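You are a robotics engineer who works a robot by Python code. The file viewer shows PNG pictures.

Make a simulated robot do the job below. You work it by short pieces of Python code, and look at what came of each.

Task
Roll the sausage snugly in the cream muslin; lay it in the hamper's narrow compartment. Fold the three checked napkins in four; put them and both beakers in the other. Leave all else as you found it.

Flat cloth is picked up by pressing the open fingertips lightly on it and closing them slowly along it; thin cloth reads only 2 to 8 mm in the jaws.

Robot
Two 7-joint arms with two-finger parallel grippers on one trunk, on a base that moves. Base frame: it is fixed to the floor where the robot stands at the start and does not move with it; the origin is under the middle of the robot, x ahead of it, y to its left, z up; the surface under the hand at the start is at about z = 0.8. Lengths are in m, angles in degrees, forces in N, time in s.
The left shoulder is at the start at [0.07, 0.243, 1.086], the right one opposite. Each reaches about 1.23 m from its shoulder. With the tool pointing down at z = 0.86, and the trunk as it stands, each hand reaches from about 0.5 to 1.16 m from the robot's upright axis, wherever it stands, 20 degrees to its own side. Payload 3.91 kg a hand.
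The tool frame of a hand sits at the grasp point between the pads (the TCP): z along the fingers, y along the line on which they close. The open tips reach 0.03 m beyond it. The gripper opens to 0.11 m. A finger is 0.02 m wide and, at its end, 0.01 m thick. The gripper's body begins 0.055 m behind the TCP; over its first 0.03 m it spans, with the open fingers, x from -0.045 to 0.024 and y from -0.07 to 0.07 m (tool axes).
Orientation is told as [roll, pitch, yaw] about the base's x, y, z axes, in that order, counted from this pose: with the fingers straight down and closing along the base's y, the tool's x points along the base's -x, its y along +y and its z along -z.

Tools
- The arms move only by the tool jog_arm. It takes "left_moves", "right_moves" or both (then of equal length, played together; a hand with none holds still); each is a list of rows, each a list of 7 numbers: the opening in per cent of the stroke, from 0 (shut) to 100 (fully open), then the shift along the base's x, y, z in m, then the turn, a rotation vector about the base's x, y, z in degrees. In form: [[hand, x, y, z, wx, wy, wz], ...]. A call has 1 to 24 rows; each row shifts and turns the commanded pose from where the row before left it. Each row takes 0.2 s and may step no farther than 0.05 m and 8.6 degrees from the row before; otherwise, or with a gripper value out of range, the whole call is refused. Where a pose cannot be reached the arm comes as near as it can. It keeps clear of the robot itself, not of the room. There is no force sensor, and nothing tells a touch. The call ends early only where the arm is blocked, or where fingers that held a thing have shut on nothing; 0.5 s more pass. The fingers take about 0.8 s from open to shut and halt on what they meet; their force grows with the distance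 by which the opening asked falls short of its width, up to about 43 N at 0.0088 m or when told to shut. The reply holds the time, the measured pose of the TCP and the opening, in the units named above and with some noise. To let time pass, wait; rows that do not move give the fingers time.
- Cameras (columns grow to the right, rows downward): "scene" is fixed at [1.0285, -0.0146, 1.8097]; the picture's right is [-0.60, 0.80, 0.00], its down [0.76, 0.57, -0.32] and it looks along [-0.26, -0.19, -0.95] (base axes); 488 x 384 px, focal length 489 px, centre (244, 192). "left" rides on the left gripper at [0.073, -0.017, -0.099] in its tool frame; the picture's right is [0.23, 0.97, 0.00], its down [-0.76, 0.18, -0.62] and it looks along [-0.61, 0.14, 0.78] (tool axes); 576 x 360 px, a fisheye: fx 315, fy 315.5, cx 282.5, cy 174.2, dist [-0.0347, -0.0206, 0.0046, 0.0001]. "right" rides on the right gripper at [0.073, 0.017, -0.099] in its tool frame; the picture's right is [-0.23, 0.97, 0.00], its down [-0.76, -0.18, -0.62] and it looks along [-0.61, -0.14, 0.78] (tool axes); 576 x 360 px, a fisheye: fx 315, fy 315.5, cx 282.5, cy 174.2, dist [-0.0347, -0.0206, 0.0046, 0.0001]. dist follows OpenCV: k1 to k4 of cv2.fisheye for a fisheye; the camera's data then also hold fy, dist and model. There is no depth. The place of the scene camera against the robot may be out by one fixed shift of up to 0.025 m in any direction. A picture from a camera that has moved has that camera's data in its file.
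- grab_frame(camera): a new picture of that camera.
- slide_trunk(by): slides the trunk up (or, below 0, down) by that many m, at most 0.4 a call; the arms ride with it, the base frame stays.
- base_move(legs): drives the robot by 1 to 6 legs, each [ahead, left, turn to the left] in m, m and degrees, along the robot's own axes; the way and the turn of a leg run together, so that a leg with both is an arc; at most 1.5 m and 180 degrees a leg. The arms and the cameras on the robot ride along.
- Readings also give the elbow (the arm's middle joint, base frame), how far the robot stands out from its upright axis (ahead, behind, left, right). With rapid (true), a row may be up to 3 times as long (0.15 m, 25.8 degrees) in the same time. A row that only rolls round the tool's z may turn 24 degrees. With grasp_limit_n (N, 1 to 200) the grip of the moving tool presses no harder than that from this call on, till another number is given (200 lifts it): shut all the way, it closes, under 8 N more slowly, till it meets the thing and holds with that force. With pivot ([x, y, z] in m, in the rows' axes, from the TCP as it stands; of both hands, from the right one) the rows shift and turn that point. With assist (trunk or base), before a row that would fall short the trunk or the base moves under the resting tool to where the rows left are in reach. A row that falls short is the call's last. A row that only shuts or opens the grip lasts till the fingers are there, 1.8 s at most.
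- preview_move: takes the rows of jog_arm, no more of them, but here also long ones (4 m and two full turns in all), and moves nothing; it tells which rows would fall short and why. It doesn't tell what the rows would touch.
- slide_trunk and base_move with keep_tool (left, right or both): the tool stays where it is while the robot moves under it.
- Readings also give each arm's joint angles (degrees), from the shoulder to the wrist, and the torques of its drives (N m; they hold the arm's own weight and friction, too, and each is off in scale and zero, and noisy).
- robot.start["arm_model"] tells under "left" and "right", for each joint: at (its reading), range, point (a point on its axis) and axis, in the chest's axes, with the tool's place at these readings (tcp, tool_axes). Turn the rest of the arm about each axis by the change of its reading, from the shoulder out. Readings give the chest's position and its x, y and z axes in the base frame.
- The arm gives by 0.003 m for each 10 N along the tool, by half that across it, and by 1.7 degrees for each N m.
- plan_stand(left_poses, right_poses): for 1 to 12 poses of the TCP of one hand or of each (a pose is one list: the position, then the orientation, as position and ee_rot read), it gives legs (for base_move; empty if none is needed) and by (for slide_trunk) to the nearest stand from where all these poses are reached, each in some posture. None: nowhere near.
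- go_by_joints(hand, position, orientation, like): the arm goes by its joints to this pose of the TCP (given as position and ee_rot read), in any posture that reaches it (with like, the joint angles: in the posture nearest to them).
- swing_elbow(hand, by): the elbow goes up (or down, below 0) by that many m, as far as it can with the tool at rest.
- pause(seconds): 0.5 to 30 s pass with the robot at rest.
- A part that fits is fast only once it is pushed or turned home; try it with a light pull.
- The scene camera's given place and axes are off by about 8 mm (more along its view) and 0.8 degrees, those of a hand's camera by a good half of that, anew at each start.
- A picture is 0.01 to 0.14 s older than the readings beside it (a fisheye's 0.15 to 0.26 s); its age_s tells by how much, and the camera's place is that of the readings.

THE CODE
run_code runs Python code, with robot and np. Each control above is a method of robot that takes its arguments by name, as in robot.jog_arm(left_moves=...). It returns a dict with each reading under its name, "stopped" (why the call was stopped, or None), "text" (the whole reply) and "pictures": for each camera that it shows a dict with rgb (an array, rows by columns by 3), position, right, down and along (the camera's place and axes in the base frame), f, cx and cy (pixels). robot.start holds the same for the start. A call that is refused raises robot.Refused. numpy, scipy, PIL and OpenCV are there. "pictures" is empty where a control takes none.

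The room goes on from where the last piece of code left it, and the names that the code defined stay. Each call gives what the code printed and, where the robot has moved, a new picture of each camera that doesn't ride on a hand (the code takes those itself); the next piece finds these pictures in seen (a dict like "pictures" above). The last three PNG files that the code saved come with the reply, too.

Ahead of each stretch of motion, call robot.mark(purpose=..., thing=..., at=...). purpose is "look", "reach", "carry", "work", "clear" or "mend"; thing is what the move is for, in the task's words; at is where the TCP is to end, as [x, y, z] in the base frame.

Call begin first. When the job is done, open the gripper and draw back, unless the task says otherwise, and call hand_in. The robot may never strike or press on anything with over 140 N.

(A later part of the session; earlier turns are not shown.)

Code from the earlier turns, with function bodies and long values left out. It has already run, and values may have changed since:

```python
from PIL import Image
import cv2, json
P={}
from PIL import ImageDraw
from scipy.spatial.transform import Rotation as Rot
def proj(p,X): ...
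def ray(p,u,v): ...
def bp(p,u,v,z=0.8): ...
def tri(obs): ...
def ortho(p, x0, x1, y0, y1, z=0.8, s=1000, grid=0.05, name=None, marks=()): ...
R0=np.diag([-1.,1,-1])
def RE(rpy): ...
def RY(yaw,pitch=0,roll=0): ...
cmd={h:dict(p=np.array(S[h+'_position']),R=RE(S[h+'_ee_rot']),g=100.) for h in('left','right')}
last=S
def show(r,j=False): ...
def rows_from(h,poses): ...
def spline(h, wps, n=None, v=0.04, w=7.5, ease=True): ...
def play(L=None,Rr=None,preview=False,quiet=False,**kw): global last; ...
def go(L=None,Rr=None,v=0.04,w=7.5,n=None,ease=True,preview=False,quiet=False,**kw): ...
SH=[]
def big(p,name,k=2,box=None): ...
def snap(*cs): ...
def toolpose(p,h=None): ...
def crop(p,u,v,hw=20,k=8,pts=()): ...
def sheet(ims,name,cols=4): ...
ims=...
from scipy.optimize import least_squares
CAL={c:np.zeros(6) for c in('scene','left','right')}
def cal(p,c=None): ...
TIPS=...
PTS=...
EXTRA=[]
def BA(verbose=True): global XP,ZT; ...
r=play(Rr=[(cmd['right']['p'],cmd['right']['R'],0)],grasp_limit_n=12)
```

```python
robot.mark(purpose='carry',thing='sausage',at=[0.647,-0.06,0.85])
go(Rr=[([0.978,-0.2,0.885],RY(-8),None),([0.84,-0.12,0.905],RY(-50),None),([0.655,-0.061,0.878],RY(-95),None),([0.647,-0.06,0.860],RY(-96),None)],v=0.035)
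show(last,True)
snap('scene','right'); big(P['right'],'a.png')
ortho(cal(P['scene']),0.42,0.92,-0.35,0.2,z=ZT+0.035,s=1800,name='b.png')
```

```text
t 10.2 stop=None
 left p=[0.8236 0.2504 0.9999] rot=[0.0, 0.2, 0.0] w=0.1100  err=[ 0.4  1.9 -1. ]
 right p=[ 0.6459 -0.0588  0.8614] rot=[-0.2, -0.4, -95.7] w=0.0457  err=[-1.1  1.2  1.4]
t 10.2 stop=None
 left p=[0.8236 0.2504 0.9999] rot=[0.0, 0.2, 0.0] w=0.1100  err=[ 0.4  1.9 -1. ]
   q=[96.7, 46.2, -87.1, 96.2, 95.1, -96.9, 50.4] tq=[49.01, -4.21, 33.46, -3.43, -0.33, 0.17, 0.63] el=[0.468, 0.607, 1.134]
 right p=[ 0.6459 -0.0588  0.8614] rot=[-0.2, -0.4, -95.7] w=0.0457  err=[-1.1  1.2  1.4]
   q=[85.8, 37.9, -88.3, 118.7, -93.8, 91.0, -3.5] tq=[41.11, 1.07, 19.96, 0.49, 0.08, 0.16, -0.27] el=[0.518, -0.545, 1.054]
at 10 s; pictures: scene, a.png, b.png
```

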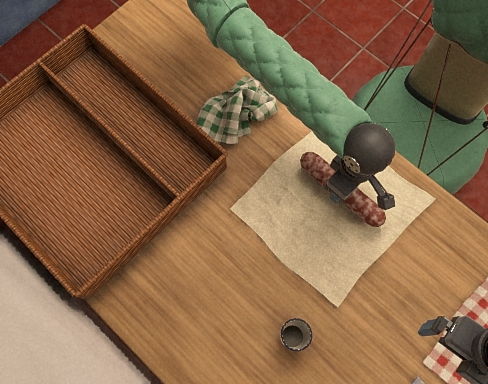

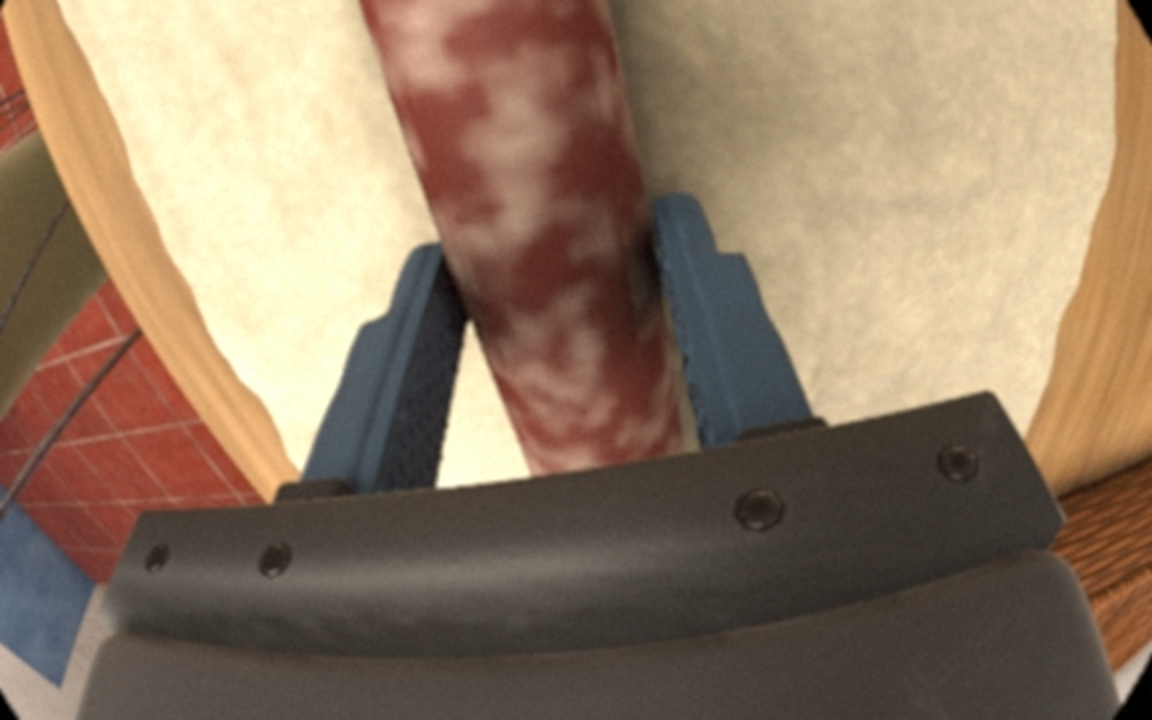

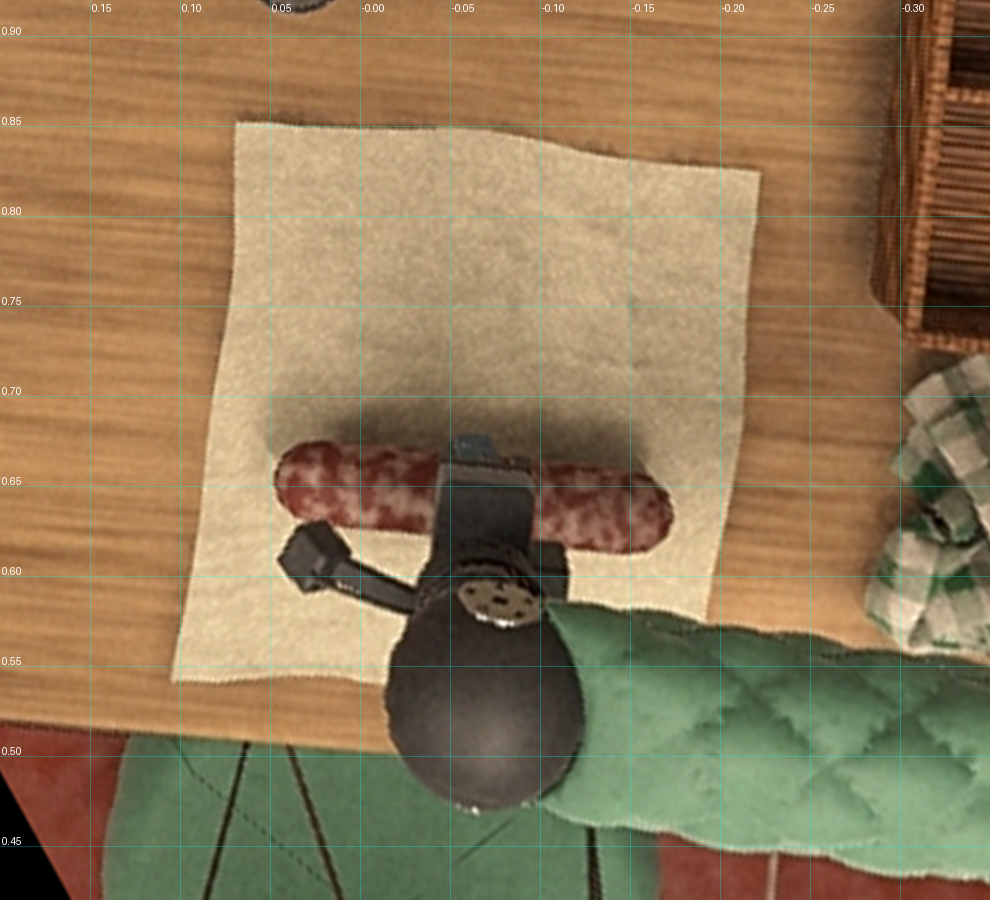

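```python
go(Rr=[([0.647,-0.059,0.8475],None,None)],n=2,quiet=True)
robot.mark(purpose='clear',thing='sausage',at=[0.647,-0.059,0.8475])
play(Rr=[(cmd['right']['p'],cmd['right']['R'],58)])
robot.mark(purpose='reach',thing='muslin',at=[0.52,-0.14,0.875])
go(Rr=[([0.645,-0.06,0.90],RY(-94),58),([0.57,-0.12,0.905],RY(-45),45),([0.521,-0.14,0.875],RY(-6),36)],
   L=[([0.75,0.22,0.98],RY(-2),80),([0.58,0.10,0.92],RY(-5),45),([0.541,0.055,0.875],RY(-6),36)])
show(last,True)
snap('scene','left','right'); 
sheet([Image.fromarray(P[c]['rgb']).resize((864,540)) for c in('left','right')],'a.png')
sheet([ortho(cal(P[c]),0.42,0.85,-0.3,0.2,z=ZT+0.003,s=1500) for c in('left','right')],'b.png')
print([P[c]['id'] for c in P])
```

```text
t 11.5 stop=None
 left p=[0.8232 0.2506 1.0004] rot=[0.0, 0.1, 0.0] w=0.1100  err=[ 0.   2.1 -0.5]
 right p=[ 0.6459 -0.0574  0.8497] rot=[0.0, -0.2, -95.9] w=0.0638  err=[-1.1  1.6  2.2]
t 15.7 stop=None
 left p=[0.5401 0.0555 0.8767] rot=[0.0, 0.0, -6.0] w=0.0406  err=[-0.9  0.5  1.7]
 right p=[ 0.5204 -0.1391  0.8774] rot=[0.0, -0.3, -5.7] w=0.0398  err=[-0.6  0.9  2.4]
t 15.7 stop=None
 left p=[0.5401 0.0555 0.8767] rot=[0.0, 0.0, -6.0] w=0.0406  err=[-0.9  0.5  1.7]
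   q=[89.2, 39.3, -90.9, 131.4, 88.1, -89.3, 86.1] tq=[40.23, -2.37, 29.62, -2.3, -0.19, 0.12, 0.61] el=[0.512, 0.556, 1.079]
 right p=[ 0.5204 -0.1391  0.8774] rot=[0.0, -0.3, -5.7] w=0.0398  err=[-0.6  0.9  2.4]
   q=[86.3, 50.2, -87.9, 136.9, -92.9, 91.3, -87.6] tq=[31.07, 1.17, 14.78, 0.25, 0.05, 0.26, -0.22] el=[0.444, -0.634, 1.063]
[8, 9, 10]
at 16 s; pictures: scene, a.png, b.png
```

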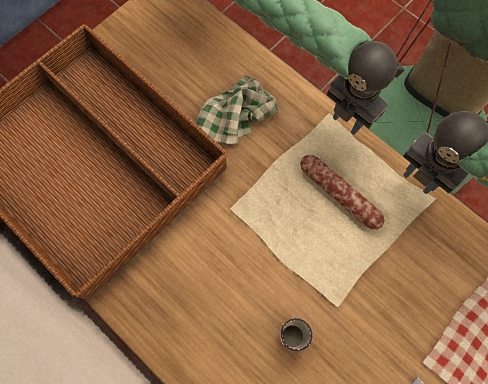

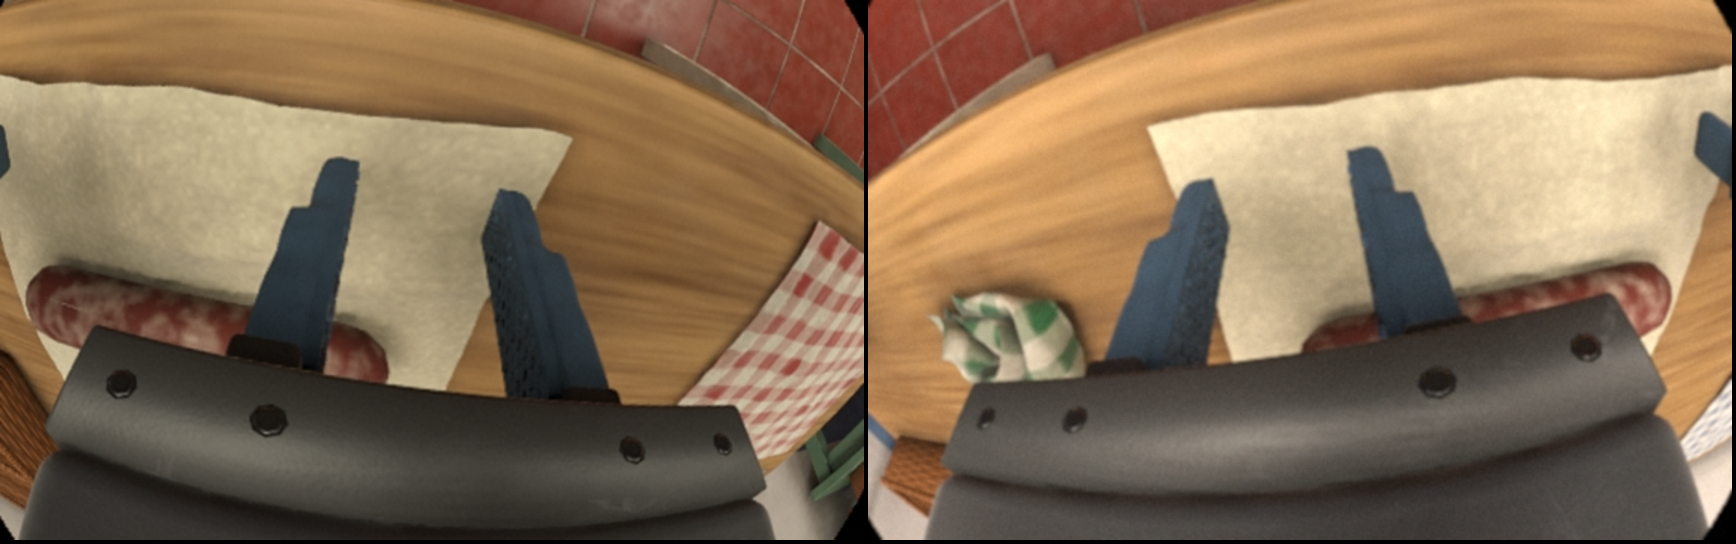

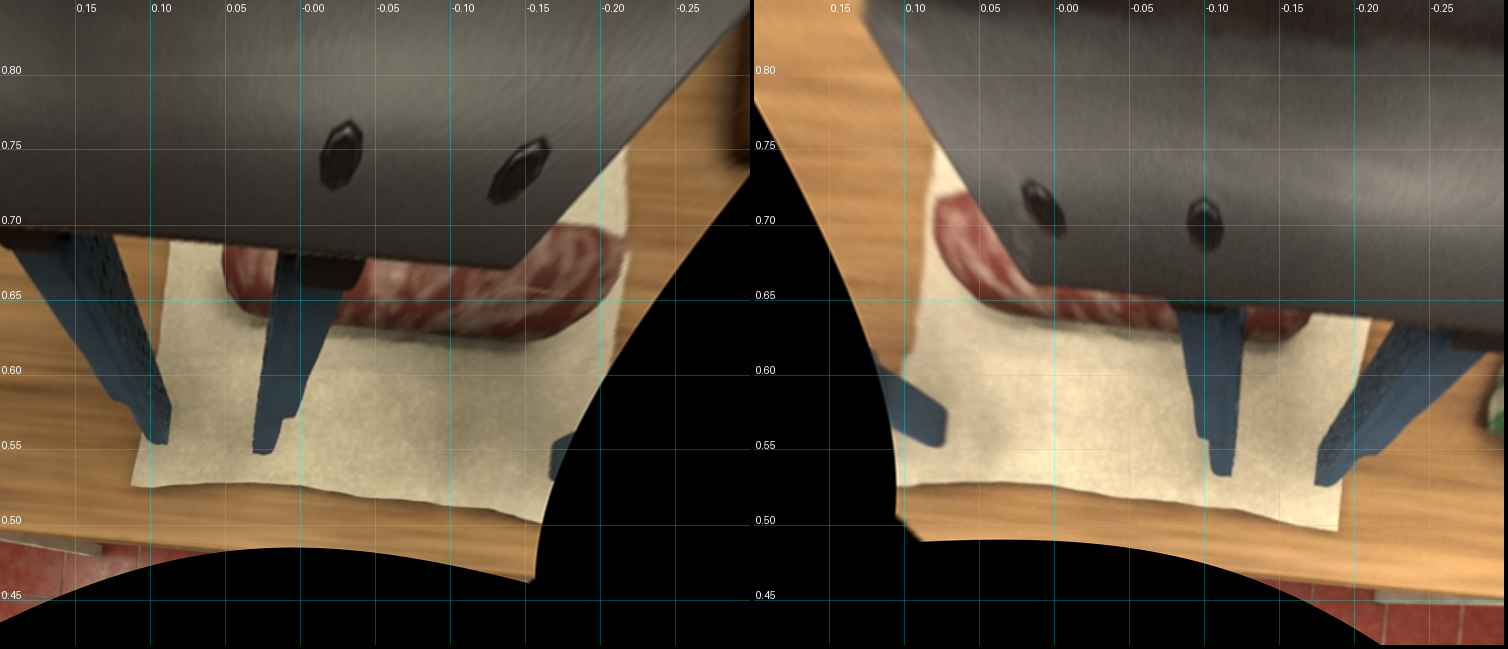

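```python
ims=[crop(SH[8],435,199,hw=15,k=10),crop(SH[9],381,92,hw=15,k=10),crop(SH[0],329,114,hw=15,k=10),crop(SH[10],187,84,hw=15,k=10),crop(SH[8],488,279,hw=15,k=10),crop(SH[9],546,147,hw=15,k=10)]
ims+= [crop(SH[0],435,199,hw=15,k=10)]
sheet(ims,'a.png')
def patch(p,x,y,z,hw,s=1000):
    return np.array(ortho(p,x-hw,x+hw,y-hw,y+hw,z=z,s=s,grid=0).convert('L'),np.float32)
def match(i,j,x,y,z,hw=0.015,sr=0.008,s=2000):
    a=patch(cal(SH[i]),x,y,z,hw,s); b=patch(cal(SH[j]),x,y,z,hw+sr,s)
    f=lambda m: cv2.GaussianBlur(m,(0,0),1.5)-cv2.GaussianBlur(m,(0,0),10)
    c=cv2.matchTemplate(f(b),f(a),cv2.TM_CCOEFF_NORMED); r,k=np.unravel_index(c.argmax(),c.shape)
    dx=-(r-(c.shape[0]-1)/2)/s; dy=-(k-(c.shape[1]-1)/2)/s
    return c.max(),dx,dy
for x in(0.55,0.58,0.60):
    for y in(-0.02,-0.04,-0.06,-0.08):
        print(x,y,np.round(match(9,10,x,y,ZT+0.003),4))
```

```text
0.55 -0.02 [ 0.8148 -0.     -0.0005]
0.55 -0.04 [ 0.719  -0.     -0.0005]
0.55 -0.06 [ 0.5535 -0.0005  0.0008]
0.55 -0.08 [ 0.3304 -0.0005  0.002 ]
0.58 -0.02 [ 0.7556 -0.      0.0005]
0.58 -0.04 [ 0.5966 -0.     -0.    ]
0.58 -0.06 [ 0.7603 -0.      0.0012]
0.58 -0.08 [ 0.3566  0.001  -0.0015]
0.6 -0.02 [ 0.2812 -0.      0.001 ]
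0.6 -0.04 [ 0.6943 -0.      0.0005]
0.6 -0.06 [ 0.546  -0.001   0.0008]
0.6 -0.08 [0.4123 0.008  0.0025]
at 16 s; pictures: a.png
```

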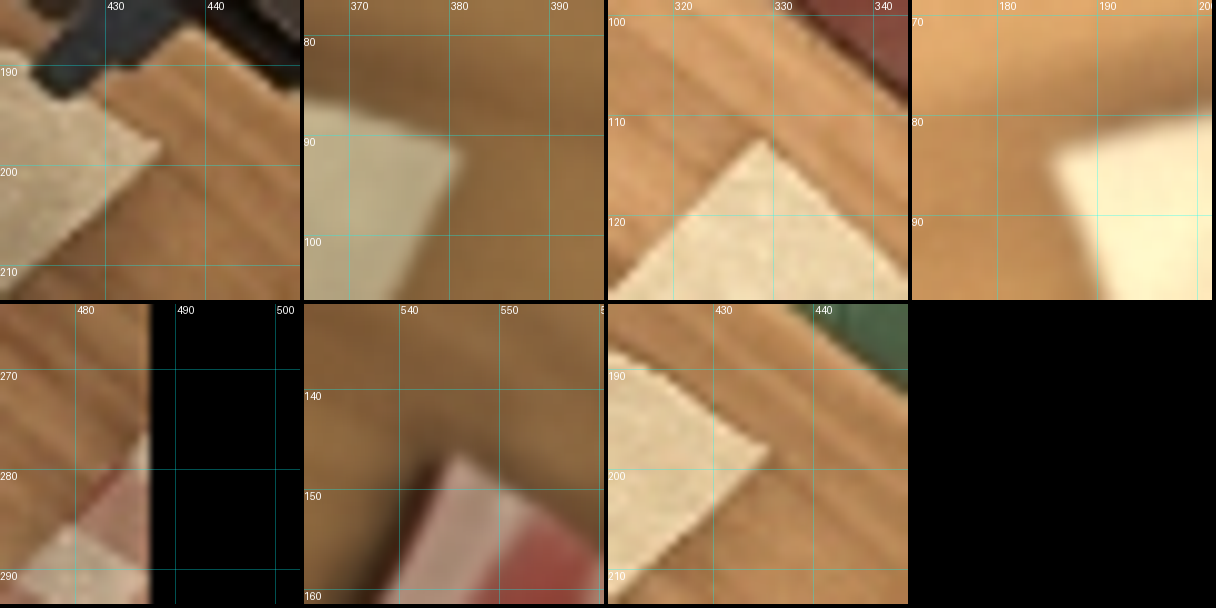

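```python
PTS['mNL']=(0.003,[(0,436,198),(9,381.5,91.5)]); PTS['mNR']=(0.003,[(0,329,112),(10,185,83.7)])
for k,(x,y) in enumerate([(0.55,-0.02),(0.55,-0.04),(0.58,-0.02),(0.58,-0.06),(0.6,-0.04)]):
    c,dx,dy=match(9,10,x,y,ZT+0.003); a=proj(cal(SH[9]),[x,y,ZT+.003]); b=proj(cal(SH[10]),[x+dx,y+dy,ZT+.003])
    PTS['t%d'%k]=(0.003,[(9,*a),(10,*b)])
BA()
def both(dL,dR=None,g=None):
    dR=dL if dR is None else dR
    return dict(L=[(cmd['left']['p']+dL,None,g)],Rr=[(cmd['right']['p']+dR,None,g)])
def brief(r):
    print(' | '.join('%s z=%.4f e=%s tq=%s w=%.4f'%(h[0],r[h+'_position'][2],np.round((np.array(r[h+'_position'])-cmd[h]['p'])*1000,1),r[h+'_joint torques'][:4],r[h+'_grip_width']) for h in('left','right')))
robot.mark(purpose='reach',thing='muslin',at=[0.522,-0.14,0.834])
r=go(L=[([0.542,0.055,0.839],None,None)],Rr=[([0.522,-0.141,0.839],None,None)],n=4,quiet=True); brief(r)
r=go(**both(np.array([0,0,-0.003])),n=1,quiet=True); brief(r)
r=go(**both(np.array([0,0,-0.002])),n=1,quiet=True); brief(r)
snap('left','right')
sheet([Image.fromarray(P[c]['rgb']).crop((130,20,430,220)).resize((900,600),Image.BICUBIC) for c in('left','right')],'a.png')
```

```text
scene [-6.   0.2 -4.9] [-0.12 -0.25 -0.55]
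left [ 0.1 -3.8  0.7] [-0.1  -0.03  0.4 ]
right [ 0.7  1.  -0.6] [ 0.07  0.33 -0.41]
zt,gap,tl [0.8061 0.0022 0.0295] [0.0022 0.0007 0.0017] rms 0.3888553963271901 max 1.2529843176944506
mFL [0.8468 0.0725 0.8097]
mFR [ 0.8168 -0.228   0.8092]
rFR [0.831  0.2615 0.8091]
bNR [0.8586 0.2673 0.8082]
mNL [0.5257 0.1119 0.8098]
mNR [ 0.4951 -0.189   0.809 ]
t0 [ 0.5498 -0.02    0.8087]
t1 [ 0.5498 -0.04    0.8086]
t2 [ 0.5793 -0.0195  0.8093]
t3 [ 0.579  -0.0589  0.8096]
t4 [ 0.5992 -0.0394  0.8092]
l z=0.8403 e=[-0.8  1.6  1.3] tq=[41.46, -2.86, 30.05, -1.0] w=0.0406 | r z=0.8415 e=[-1.2  1.4  2.5] tq=[31.41, 2.32, 15.41, 1.25] w=0.0398
l z=0.8374 e=[-1.4  1.1  1.4] tq=[40.73, -2.17, 28.68, -0.18] w=0.0406 | r z=0.8382 e=[-0.8  1.5  2.2] tq=[31.73, 2.4, 15.59, 1.4] w=0.0398
l z=0.8355 e=[-1.   1.5  1.5] tq=[39.73, -1.16, 29.28, 0.36] w=0.0406 | r z=0.8368 e=[-0.7  1.6  2.8] tq=[30.84, 3.25, 15.19, 1.56] w=0.0398
at 18 s; pictures: scene, a.png
```

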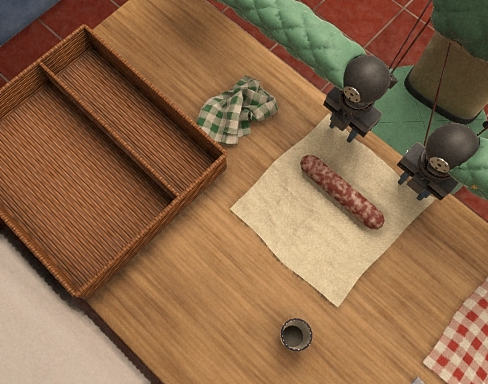

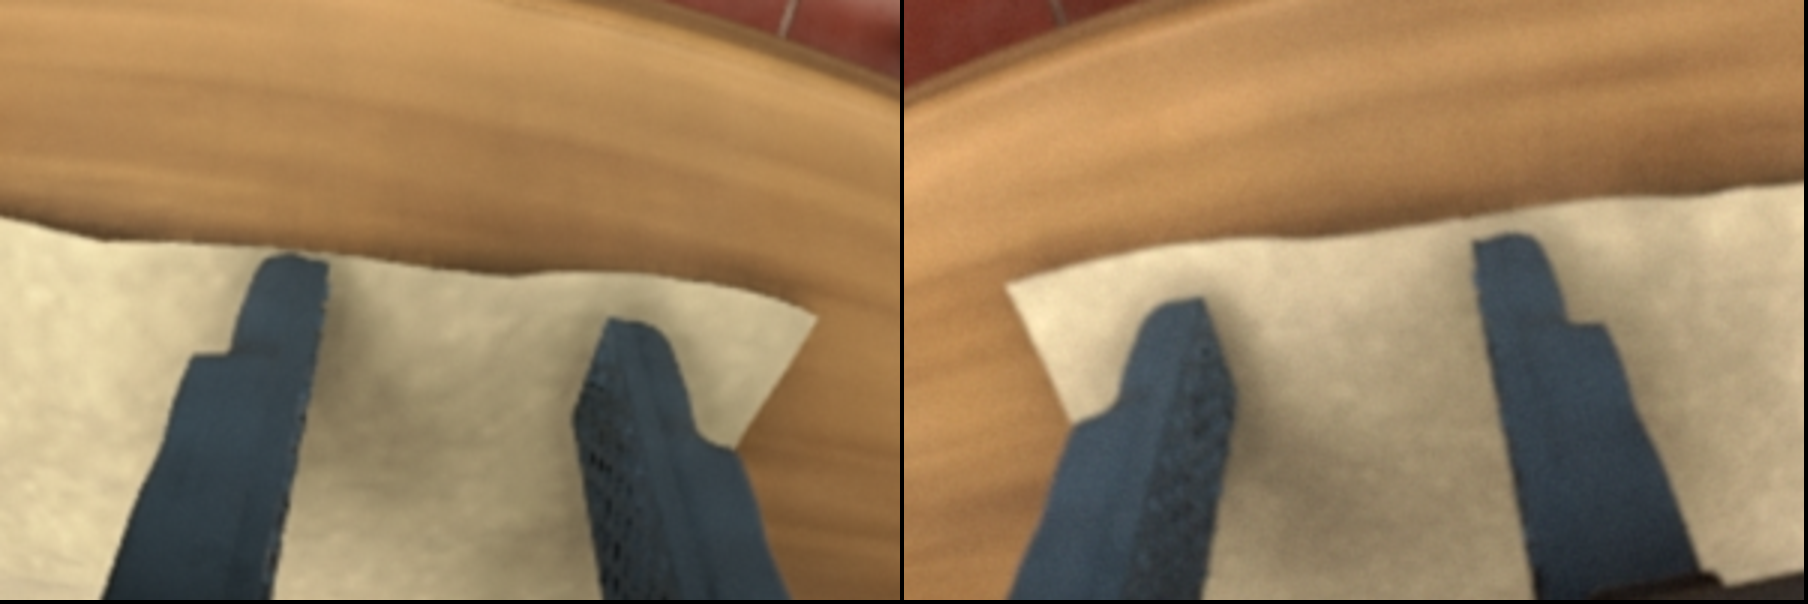

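```python
r=go(**both(np.array([0,0,-0.002]),np.array([0,0,-0.0025])),n=1,quiet=True); brief(r); show(r,True)
snap('left','right')
sheet([Image.fromarray(P[c]['rgb']).crop((130,20,430,220)).resize((900,600),Image.BICUBIC) for c in('left','right')],'a.png')
```

```text
l z=0.8332 e=[-0.8  0.3  1.2] tq=[41.23, -1.27, 28.57, -0.16] w=0.0406 | r z=0.8336 e=[-0.8  1.5  2.1] tq=[30.81, 1.99, 15.14, 1.3] w=0.0398
t 18.9 stop=None
 left p=[0.5412 0.0553 0.8332] rot=[0.0, 0.1, -6.0] w=0.0406  err=[-0.8  0.3  1.2]
   q=[85.9, 39.2, -93.2, 130.8, 83.4, -87.7, 85.8] tq=[41.23, -1.27, 28.57, -0.16, -0.19, 0.18, 0.73] el=[0.511, 0.556, 1.052]
 right p=[ 0.5212 -0.1395  0.8336] rot=[0.0, -0.3, -5.7] w=0.0398  err=[-0.8  1.5  2.1]
   q=[82.7, 50.2, -90.1, 136.4, -98.1, 89.5, -88.0] tq=[30.81, 1.99, 15.14, 1.3, 0.04, 0.18, -0.17] el=[0.442, -0.634, 1.038]
at 19 s; pictures: scene, a.png
```

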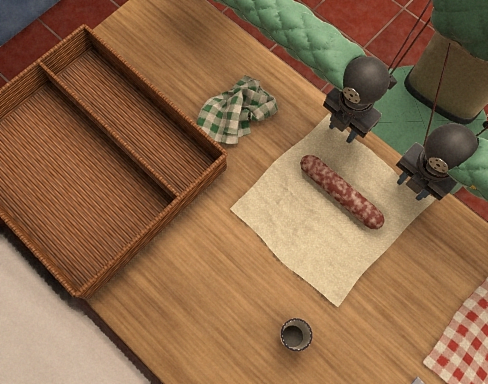

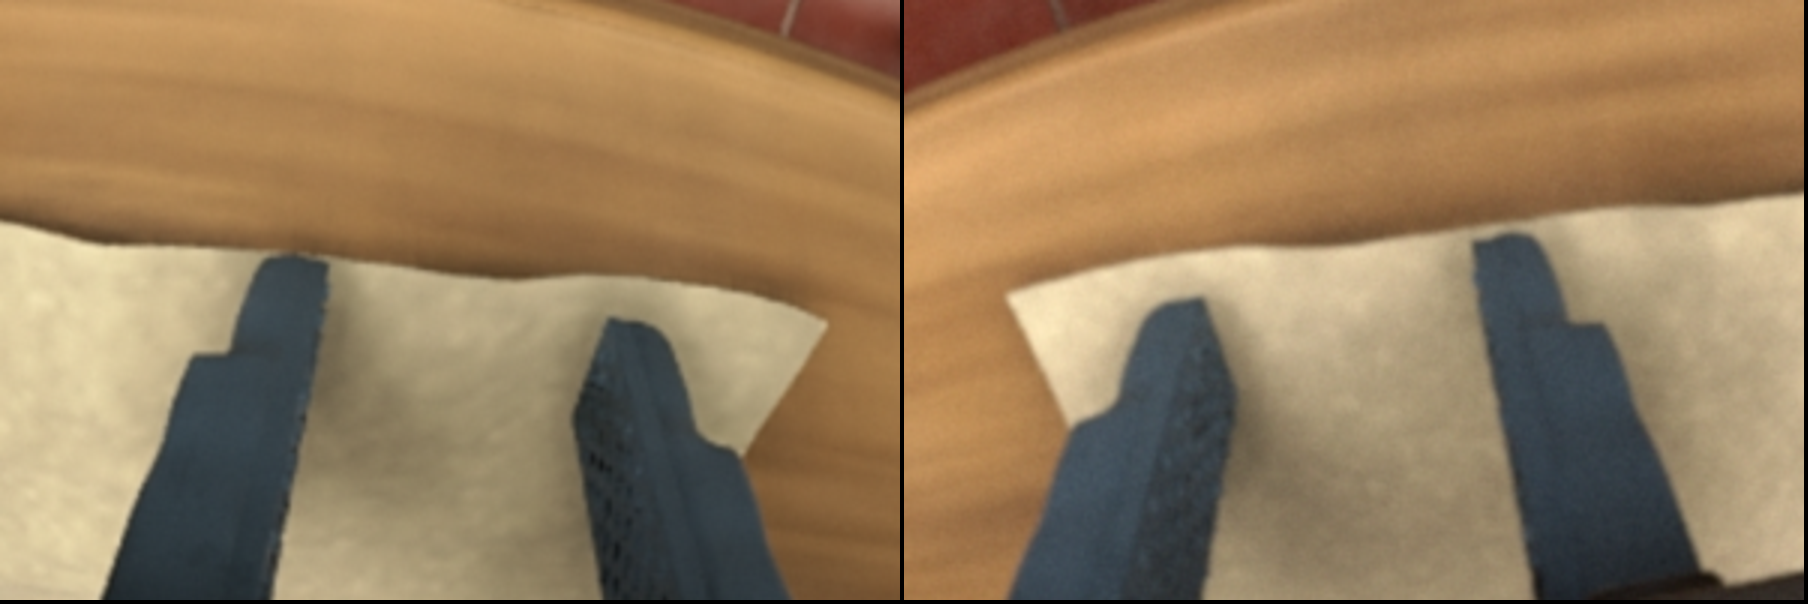

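```python
base={'left':41.0,'right':31.1}; done={'left':False,'right':False}
for i in range(3):
    d={h:np.array([0,0,0 if done[h] else -0.0025]) for h in done}
    r=go(**both(d['left'],d['right']),n=1,quiet=True); brief(r)
    for h in done:
        if r[h+'_joint torques'][0]<base[h]-1.8: done[h]=True
    if all(done.values()): break
print(done,cmd['left']['p'],cmd['right']['p'])
snap('left','right')
sheet([Image.fromarray(P[c]['rgb']).crop((130,20,430,220)).resize((900,600),Image.BICUBIC) for c in('left','right')],'a.png')
```

```text
l z=0.8313 e=[-0.6  0.6  1.8] tq=[39.41, -1.83, 29.0, -0.49] w=0.0377 | r z=0.8316 e=[-0.8  1.5  2.6] tq=[31.37, 2.72, 15.29, 1.88] w=0.0398
l z=0.8311 e=[-0.6  0.4  4.1] tq=[37.88, -1.22, 25.94, -1.01] w=0.0376 | r z=0.8311 e=[-1.   1.4  4.6] tq=[28.03, 2.04, 12.82, 0.69] w=0.0398
{'left': True, 'right': True} [0.542 0.055 0.827] [ 0.522  -0.141   0.8265]
at 21 s; pictures: scene, a.png
```

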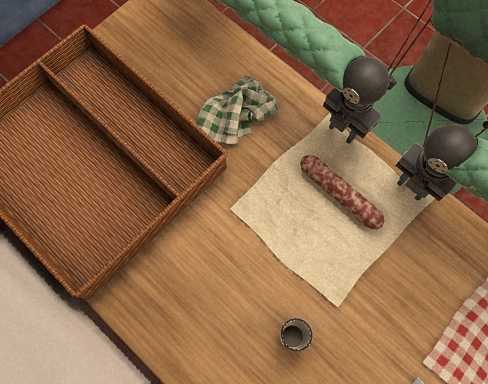

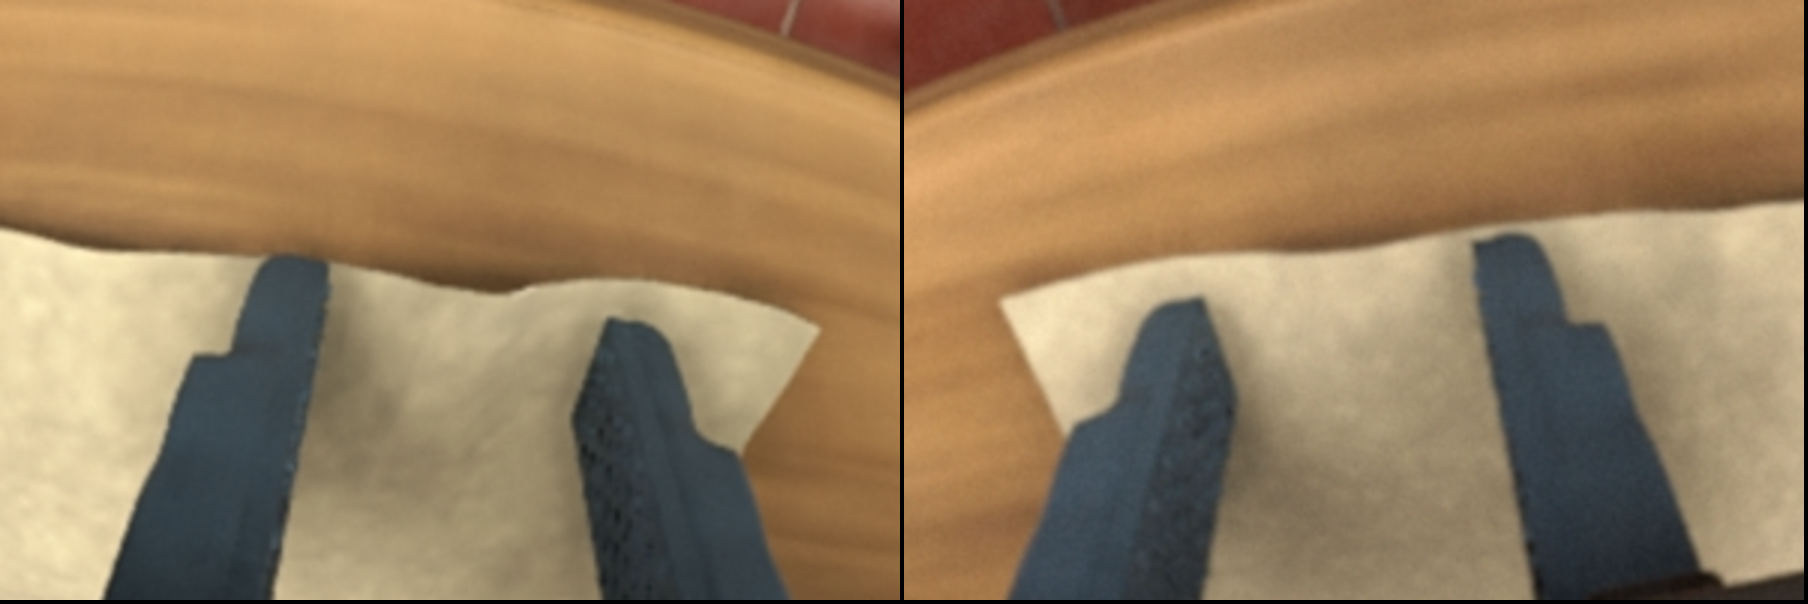

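```python
ZC=0.8312
U=np.array([np.cos(np.radians(-6)),np.sin(np.radians(-6)),0]); V=np.array([-U[1],U[0],0]); Z=np.array([0,0,1.])
def closing(h,shift,n=6,dz=0.0008,hold=2):
    p,R,g=cmd[h]['p'],cmd[h]['R'],cmd[h]['g']
    return [(p+np.array(shift)*k/n+Z*dz,R,g*(1-k/n)) for k in range(1,n+1)]+[(p+np.array(shift)+Z*dz,R,0)]*hold
robot.mark(purpose='work',thing='muslin',at=[0.523,-0.129,0.83])
L=closing('left',-V*0.012);Rr=closing('right',V*0.012)
play(L,Rr,preview=True)
r=play(L,Rr,grasp_limit_n=200); brief(r)
snap('left','right'); a=[Image.fromarray(P[c]['rgb']).crop((130,20,430,220)).resize((750,500),Image.BICUBIC) for c in('left','right')]
sheet(a,'a.png')
```

```text
every row is in reach
t 22.4 stop=None
 left p=[0.5403 0.044  0.8311] rot=[0.1, 0.2, -5.9] w=0.0083  err=[-0.4  0.9  3.3]
 right p=[ 0.5224 -0.1279  0.8312] rot=[0.1, 0.1, -5.7] w=0.0020  err=[-0.9  1.2  3.9]
l z=0.8311 e=[-0.4  0.9  3.3] tq=[37.88, -2.31, 26.1, -0.67] w=0.0083 | r z=0.8312 e=[-0.9  1.2  3.9] tq=[29.2, 2.73, 13.71, 1.48] w=0.0020
at 22 s; pictures: scene, a.png
```

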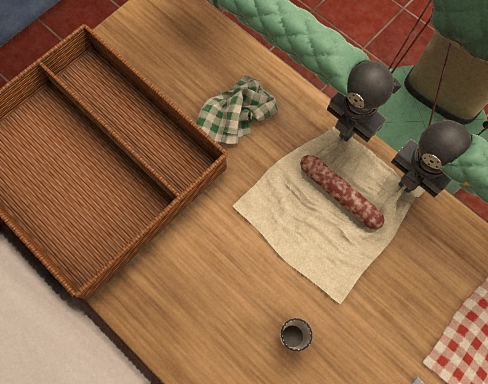

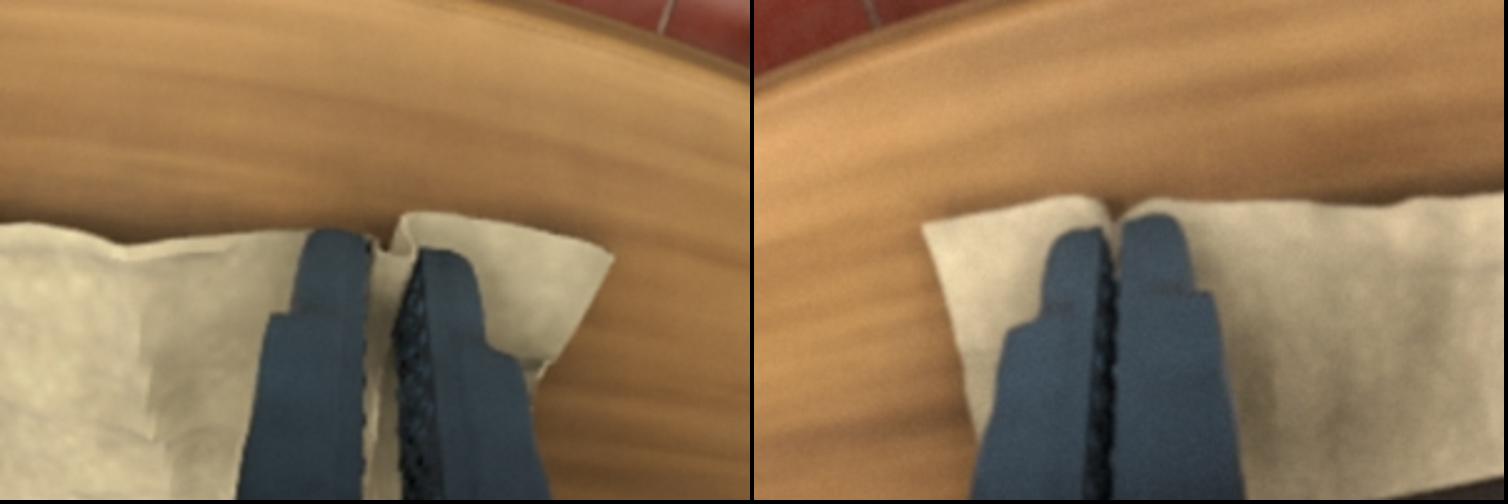

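```python
pin={h:cmd[h]['p'].copy() for h in cmd}
def RP(yaw,pitch): return Rot.from_euler('z',yaw,degrees=True)*Rot.from_euler('y',pitch,degrees=True)
def tcp_from_tip(tip,R): return np.asarray(tip)+R.apply([0,0,0.03])
ZB={'left':0.0015,'right':0.0023}   # the arms read this much above their aim in free air
def flap(h,a,z,pitch,g=0):
    # a: along U from the sausage centre, z: height above sausage centre, for the finger-tip centre
    R=RP(-6,pitch); t=pin[h]+U*(0.115+a); t[2]=0.8275+z-ZB[h]
    return (tcp_from_tip(t,R),R,g)
way=[(-0.108,0.005,0),(-0.085,0.04,3),(-0.05,0.06,7),(-0.012,0.06,11)]
robot.mark(purpose='work',thing='muslin',at=list(flap('right',*way[-1])[0]))
go(L=[flap('left',*w) for w in way],Rr=[flap('right',*w) for w in way],v=0.022)
snap('scene','left','right')
sheet([Image.fromarray(P[c]['rgb']).resize((864,540)) for c in('left','right')],'a.png')
big(P['scene'],'b.png',4,(220,80,460,320))
```

```text
t 24.7 stop=None
 left p=[0.6483 0.0323 0.9173] rot=[-0.1, 10.9, -6.1] w=0.0082  err=[-0.6  0.6  1.9]
 right p=[ 0.631  -0.1393  0.9173] rot=[0.1, 10.8, -5.8] w=0.0020  err=[-0.4  1.1  2.7]
at 25 s; pictures: scene, a.png, b.png
```

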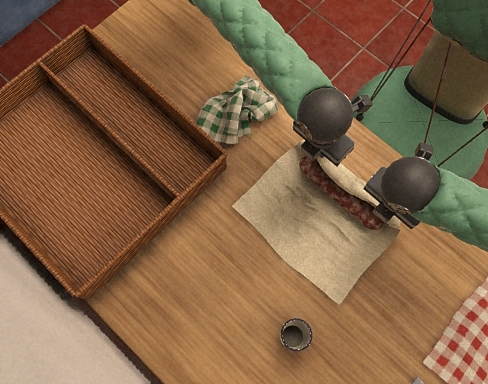

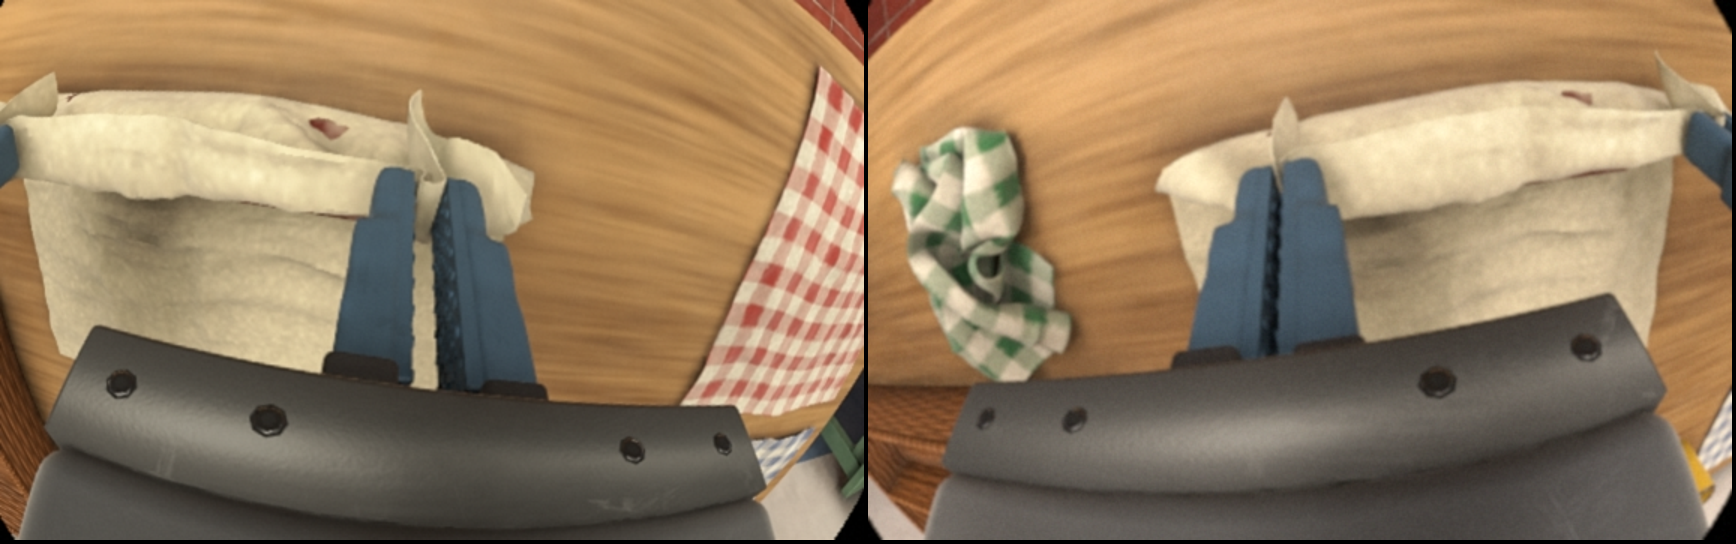

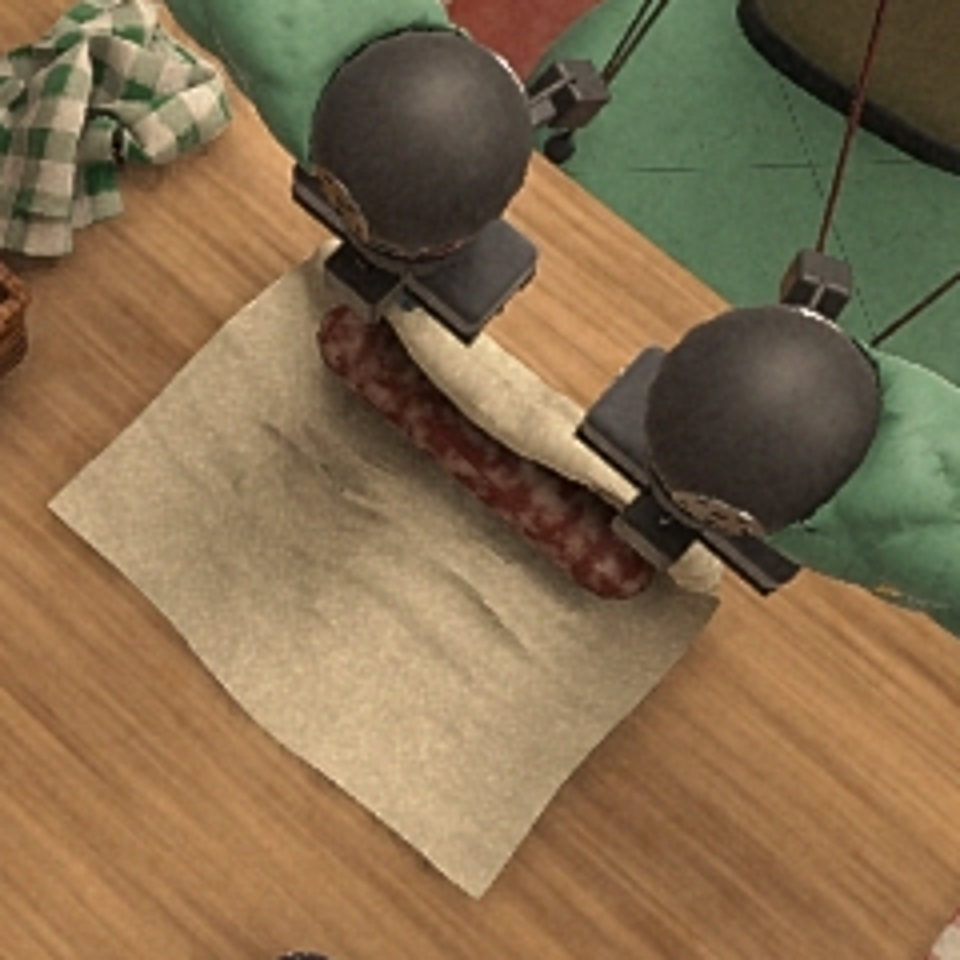

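```python
way=[(0.02,0.048,15),(0.05,0.028,19),(0.068,0.008,21)]
L=[flap('left',*w) for w in way];Rr=[flap('right',*w) for w in way]
go(L=L,Rr=Rr,v=0.02,preview=True)
robot.mark(purpose='work',thing='muslin',at=list(Rr[-1][0]))
go(L=L,Rr=Rr,v=0.015); show(last,True)
snap('scene','left','right')
sheet([Image.fromarray(P[c]['rgb']).resize((864,540)) for c in('left','right')],'a.png')
big(P['scene'],'b.png',4,(220,80,460,320))
```

```text
every row is in reach
t 27.3 stop=None
 left p=[0.7324 0.0235 0.8633] rot=[-0.2, 20.8, -6.1] w=0.0082  err=[-1.   0.7  1.3]
 right p=[ 0.715  -0.1475  0.8641] rot=[0.0, 20.7, -5.8] w=0.0020  err=[-0.9  1.8  2.9]
t 27.3 stop=None
 left p=[0.7324 0.0235 0.8633] rot=[-0.2, 20.8, -6.1] w=0.0082  err=[-1.   0.7  1.3]
   q=[87.2, 28.2, -90.1, 95.7, 105.3, -98.3, 62.6] tq=[53.78, -2.39, 32.77, -0.95, 0.05, 0.22, 0.74] el=[0.564, 0.465, 1.0621]
 right p=[ 0.715  -0.1475  0.8641] rot=[0.0, 20.7, -5.8] w=0.0020  err=[-0.9  1.8  2.9]
   q=[84.7, 41.5, -86.8, 102.9, -75.3, 98.2, -111.5] tq=[42.16, 2.03, 18.94, 0.62, 0.33, 0.32, -0.21] el=[0.498, -0.573, 1.049]
at 27 s; pictures: scene, a.png, b.png
```

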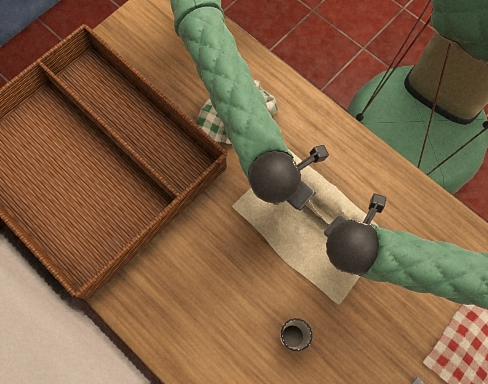

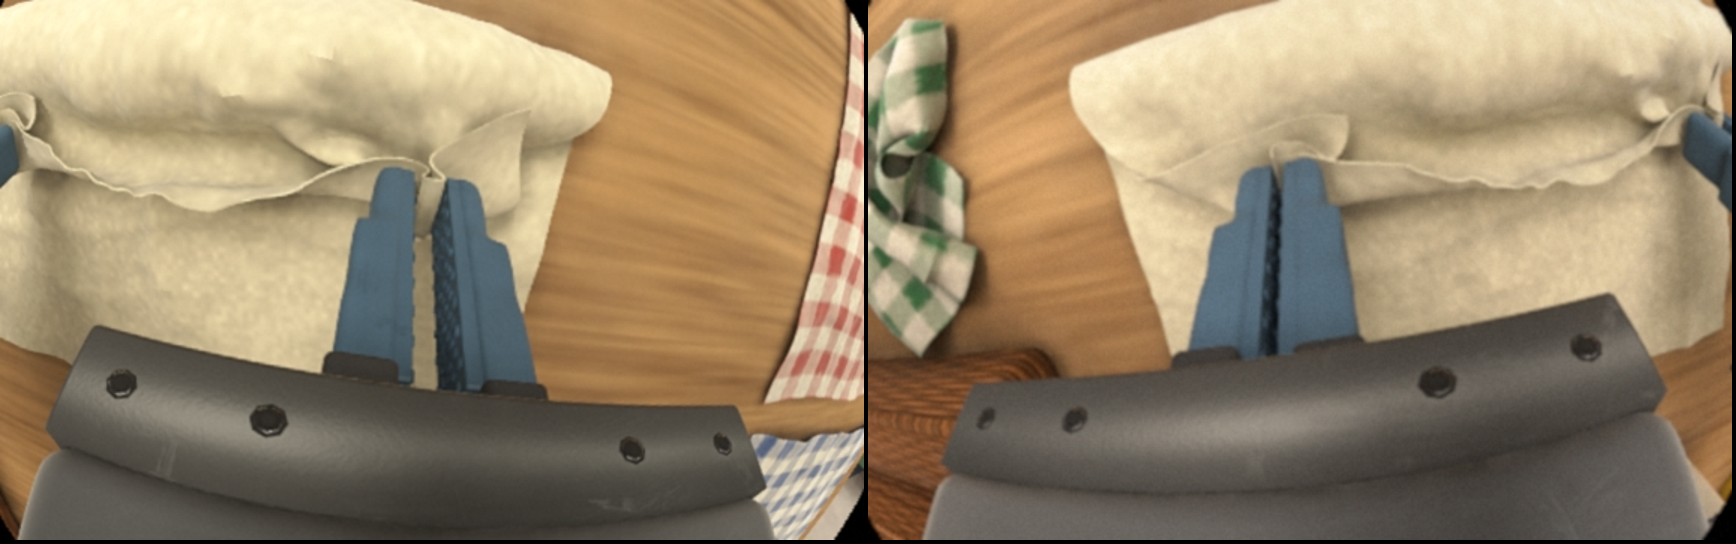

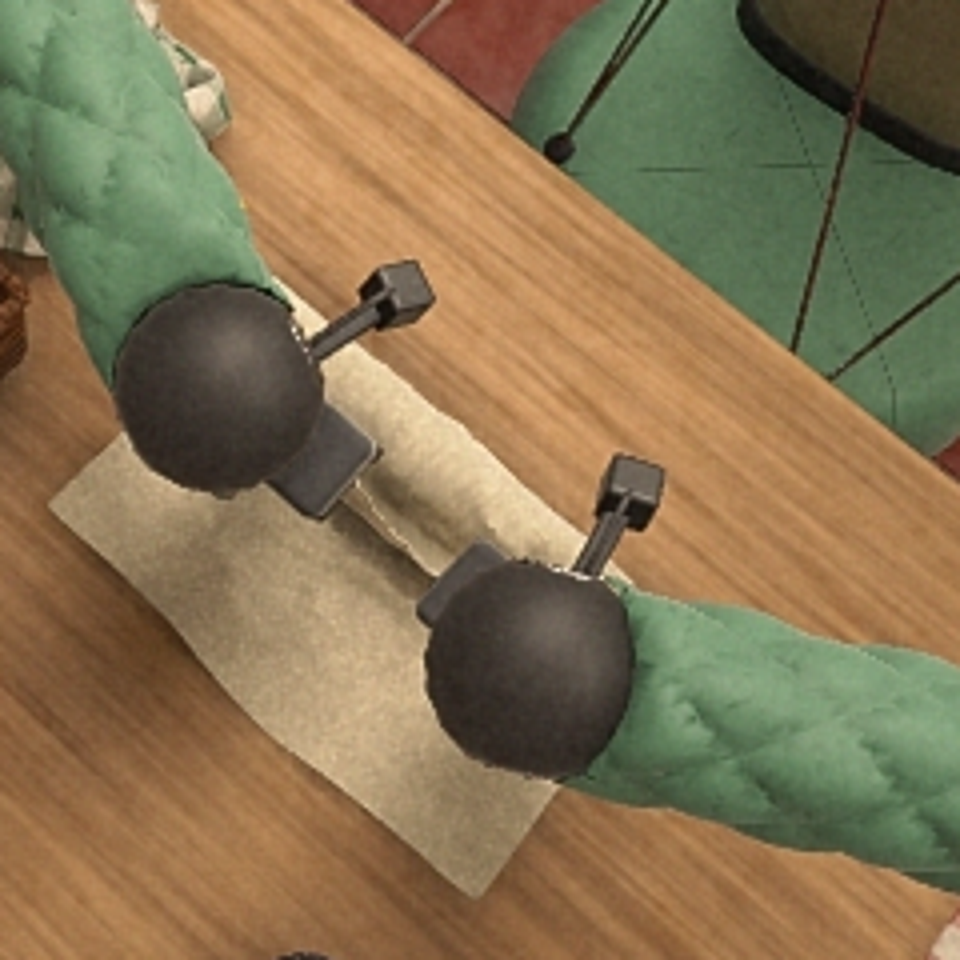

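```python
sheet([ortho(cal(P[c]),0.55,0.9,-0.28,0.15,z=0.8275,s=1400) for c in('scene','left','right')],'a.png',3)
print([P[c]['id'] for c in P])
```

```text
[22, 23, 24]
at 27 s; pictures: a.png
```

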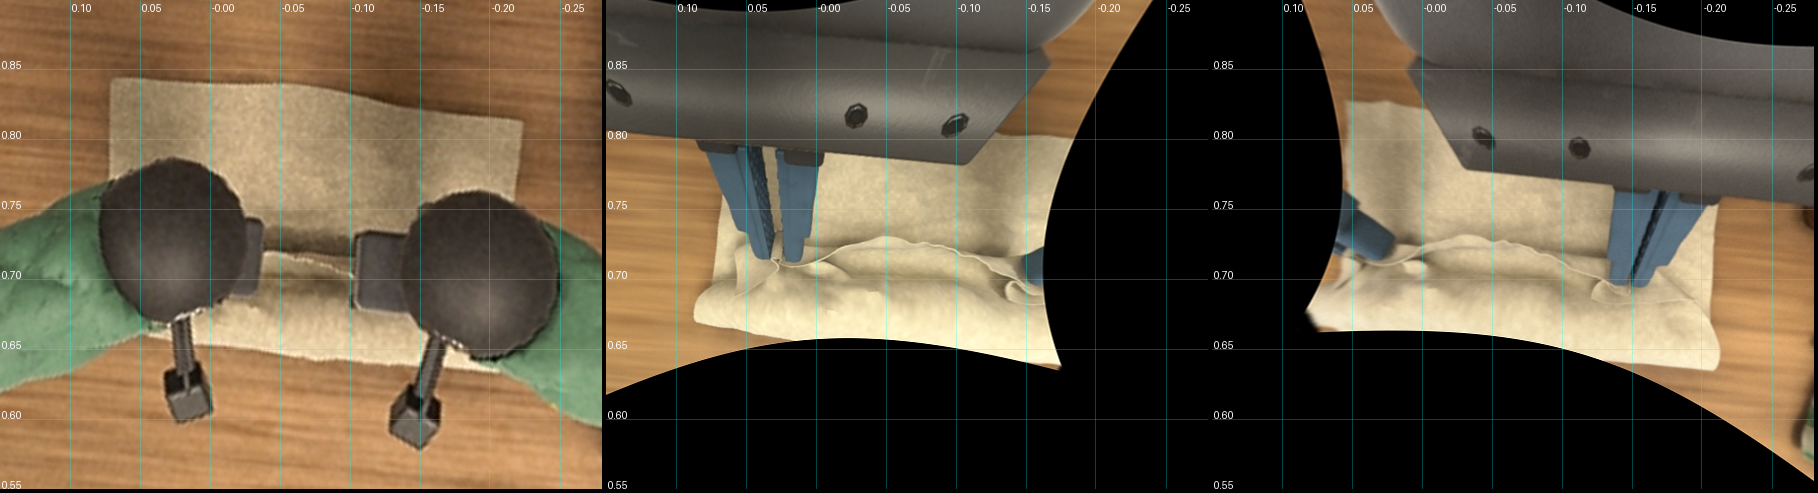

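```python
robot.mark(purpose='work',thing='muslin',at=list(flap('right',0.074,-0.012,23)[0]))
go(L=[flap('left',0.074,-0.012,23)],Rr=[flap('right',0.074,-0.012,23)],n=3,quiet=True)
robot.mark(purpose='clear',thing='muslin',at=list(flap('right',0.06,0.06,10)[0]))
play(*[[(cmd[h]['p'],cmd[h]['R'],24)] for h in('left','right')],quiet=True)
way=[(0.082,0.02,21,24),(0.05,0.06,12,24),(-0.02,0.06,3,24)]
go(L=[flap('left',*w) for w in way],Rr=[flap('right',*w) for w in way],v=0.028)
snap('scene','left','right')
sheet([Image.fromarray(P[c]['rgb']).resize((864,540)) for c in('left','right')],'a.png')
big(P['scene'],'b.png',4,(220,80,460,320))
sheet([ortho(cal(P[c]),0.55,0.9,-0.28,0.15,z=0.8275,s=1400) for c in('scene','left','right')],'c.png',3)
```

```text
t 31.4 stop=None
 left p=[0.6366 0.034  0.9168] rot=[-0.1, 2.9, -6.1] w=0.0262  err=[-0.2  1.   0.8]
 right p=[ 0.6193 -0.1376  0.9171] rot=[0.0, 3.0, -5.8] w=0.0262  err=[0.  1.6 1.9]
at 31 s; pictures: scene, a.png, b.png, c.png
```

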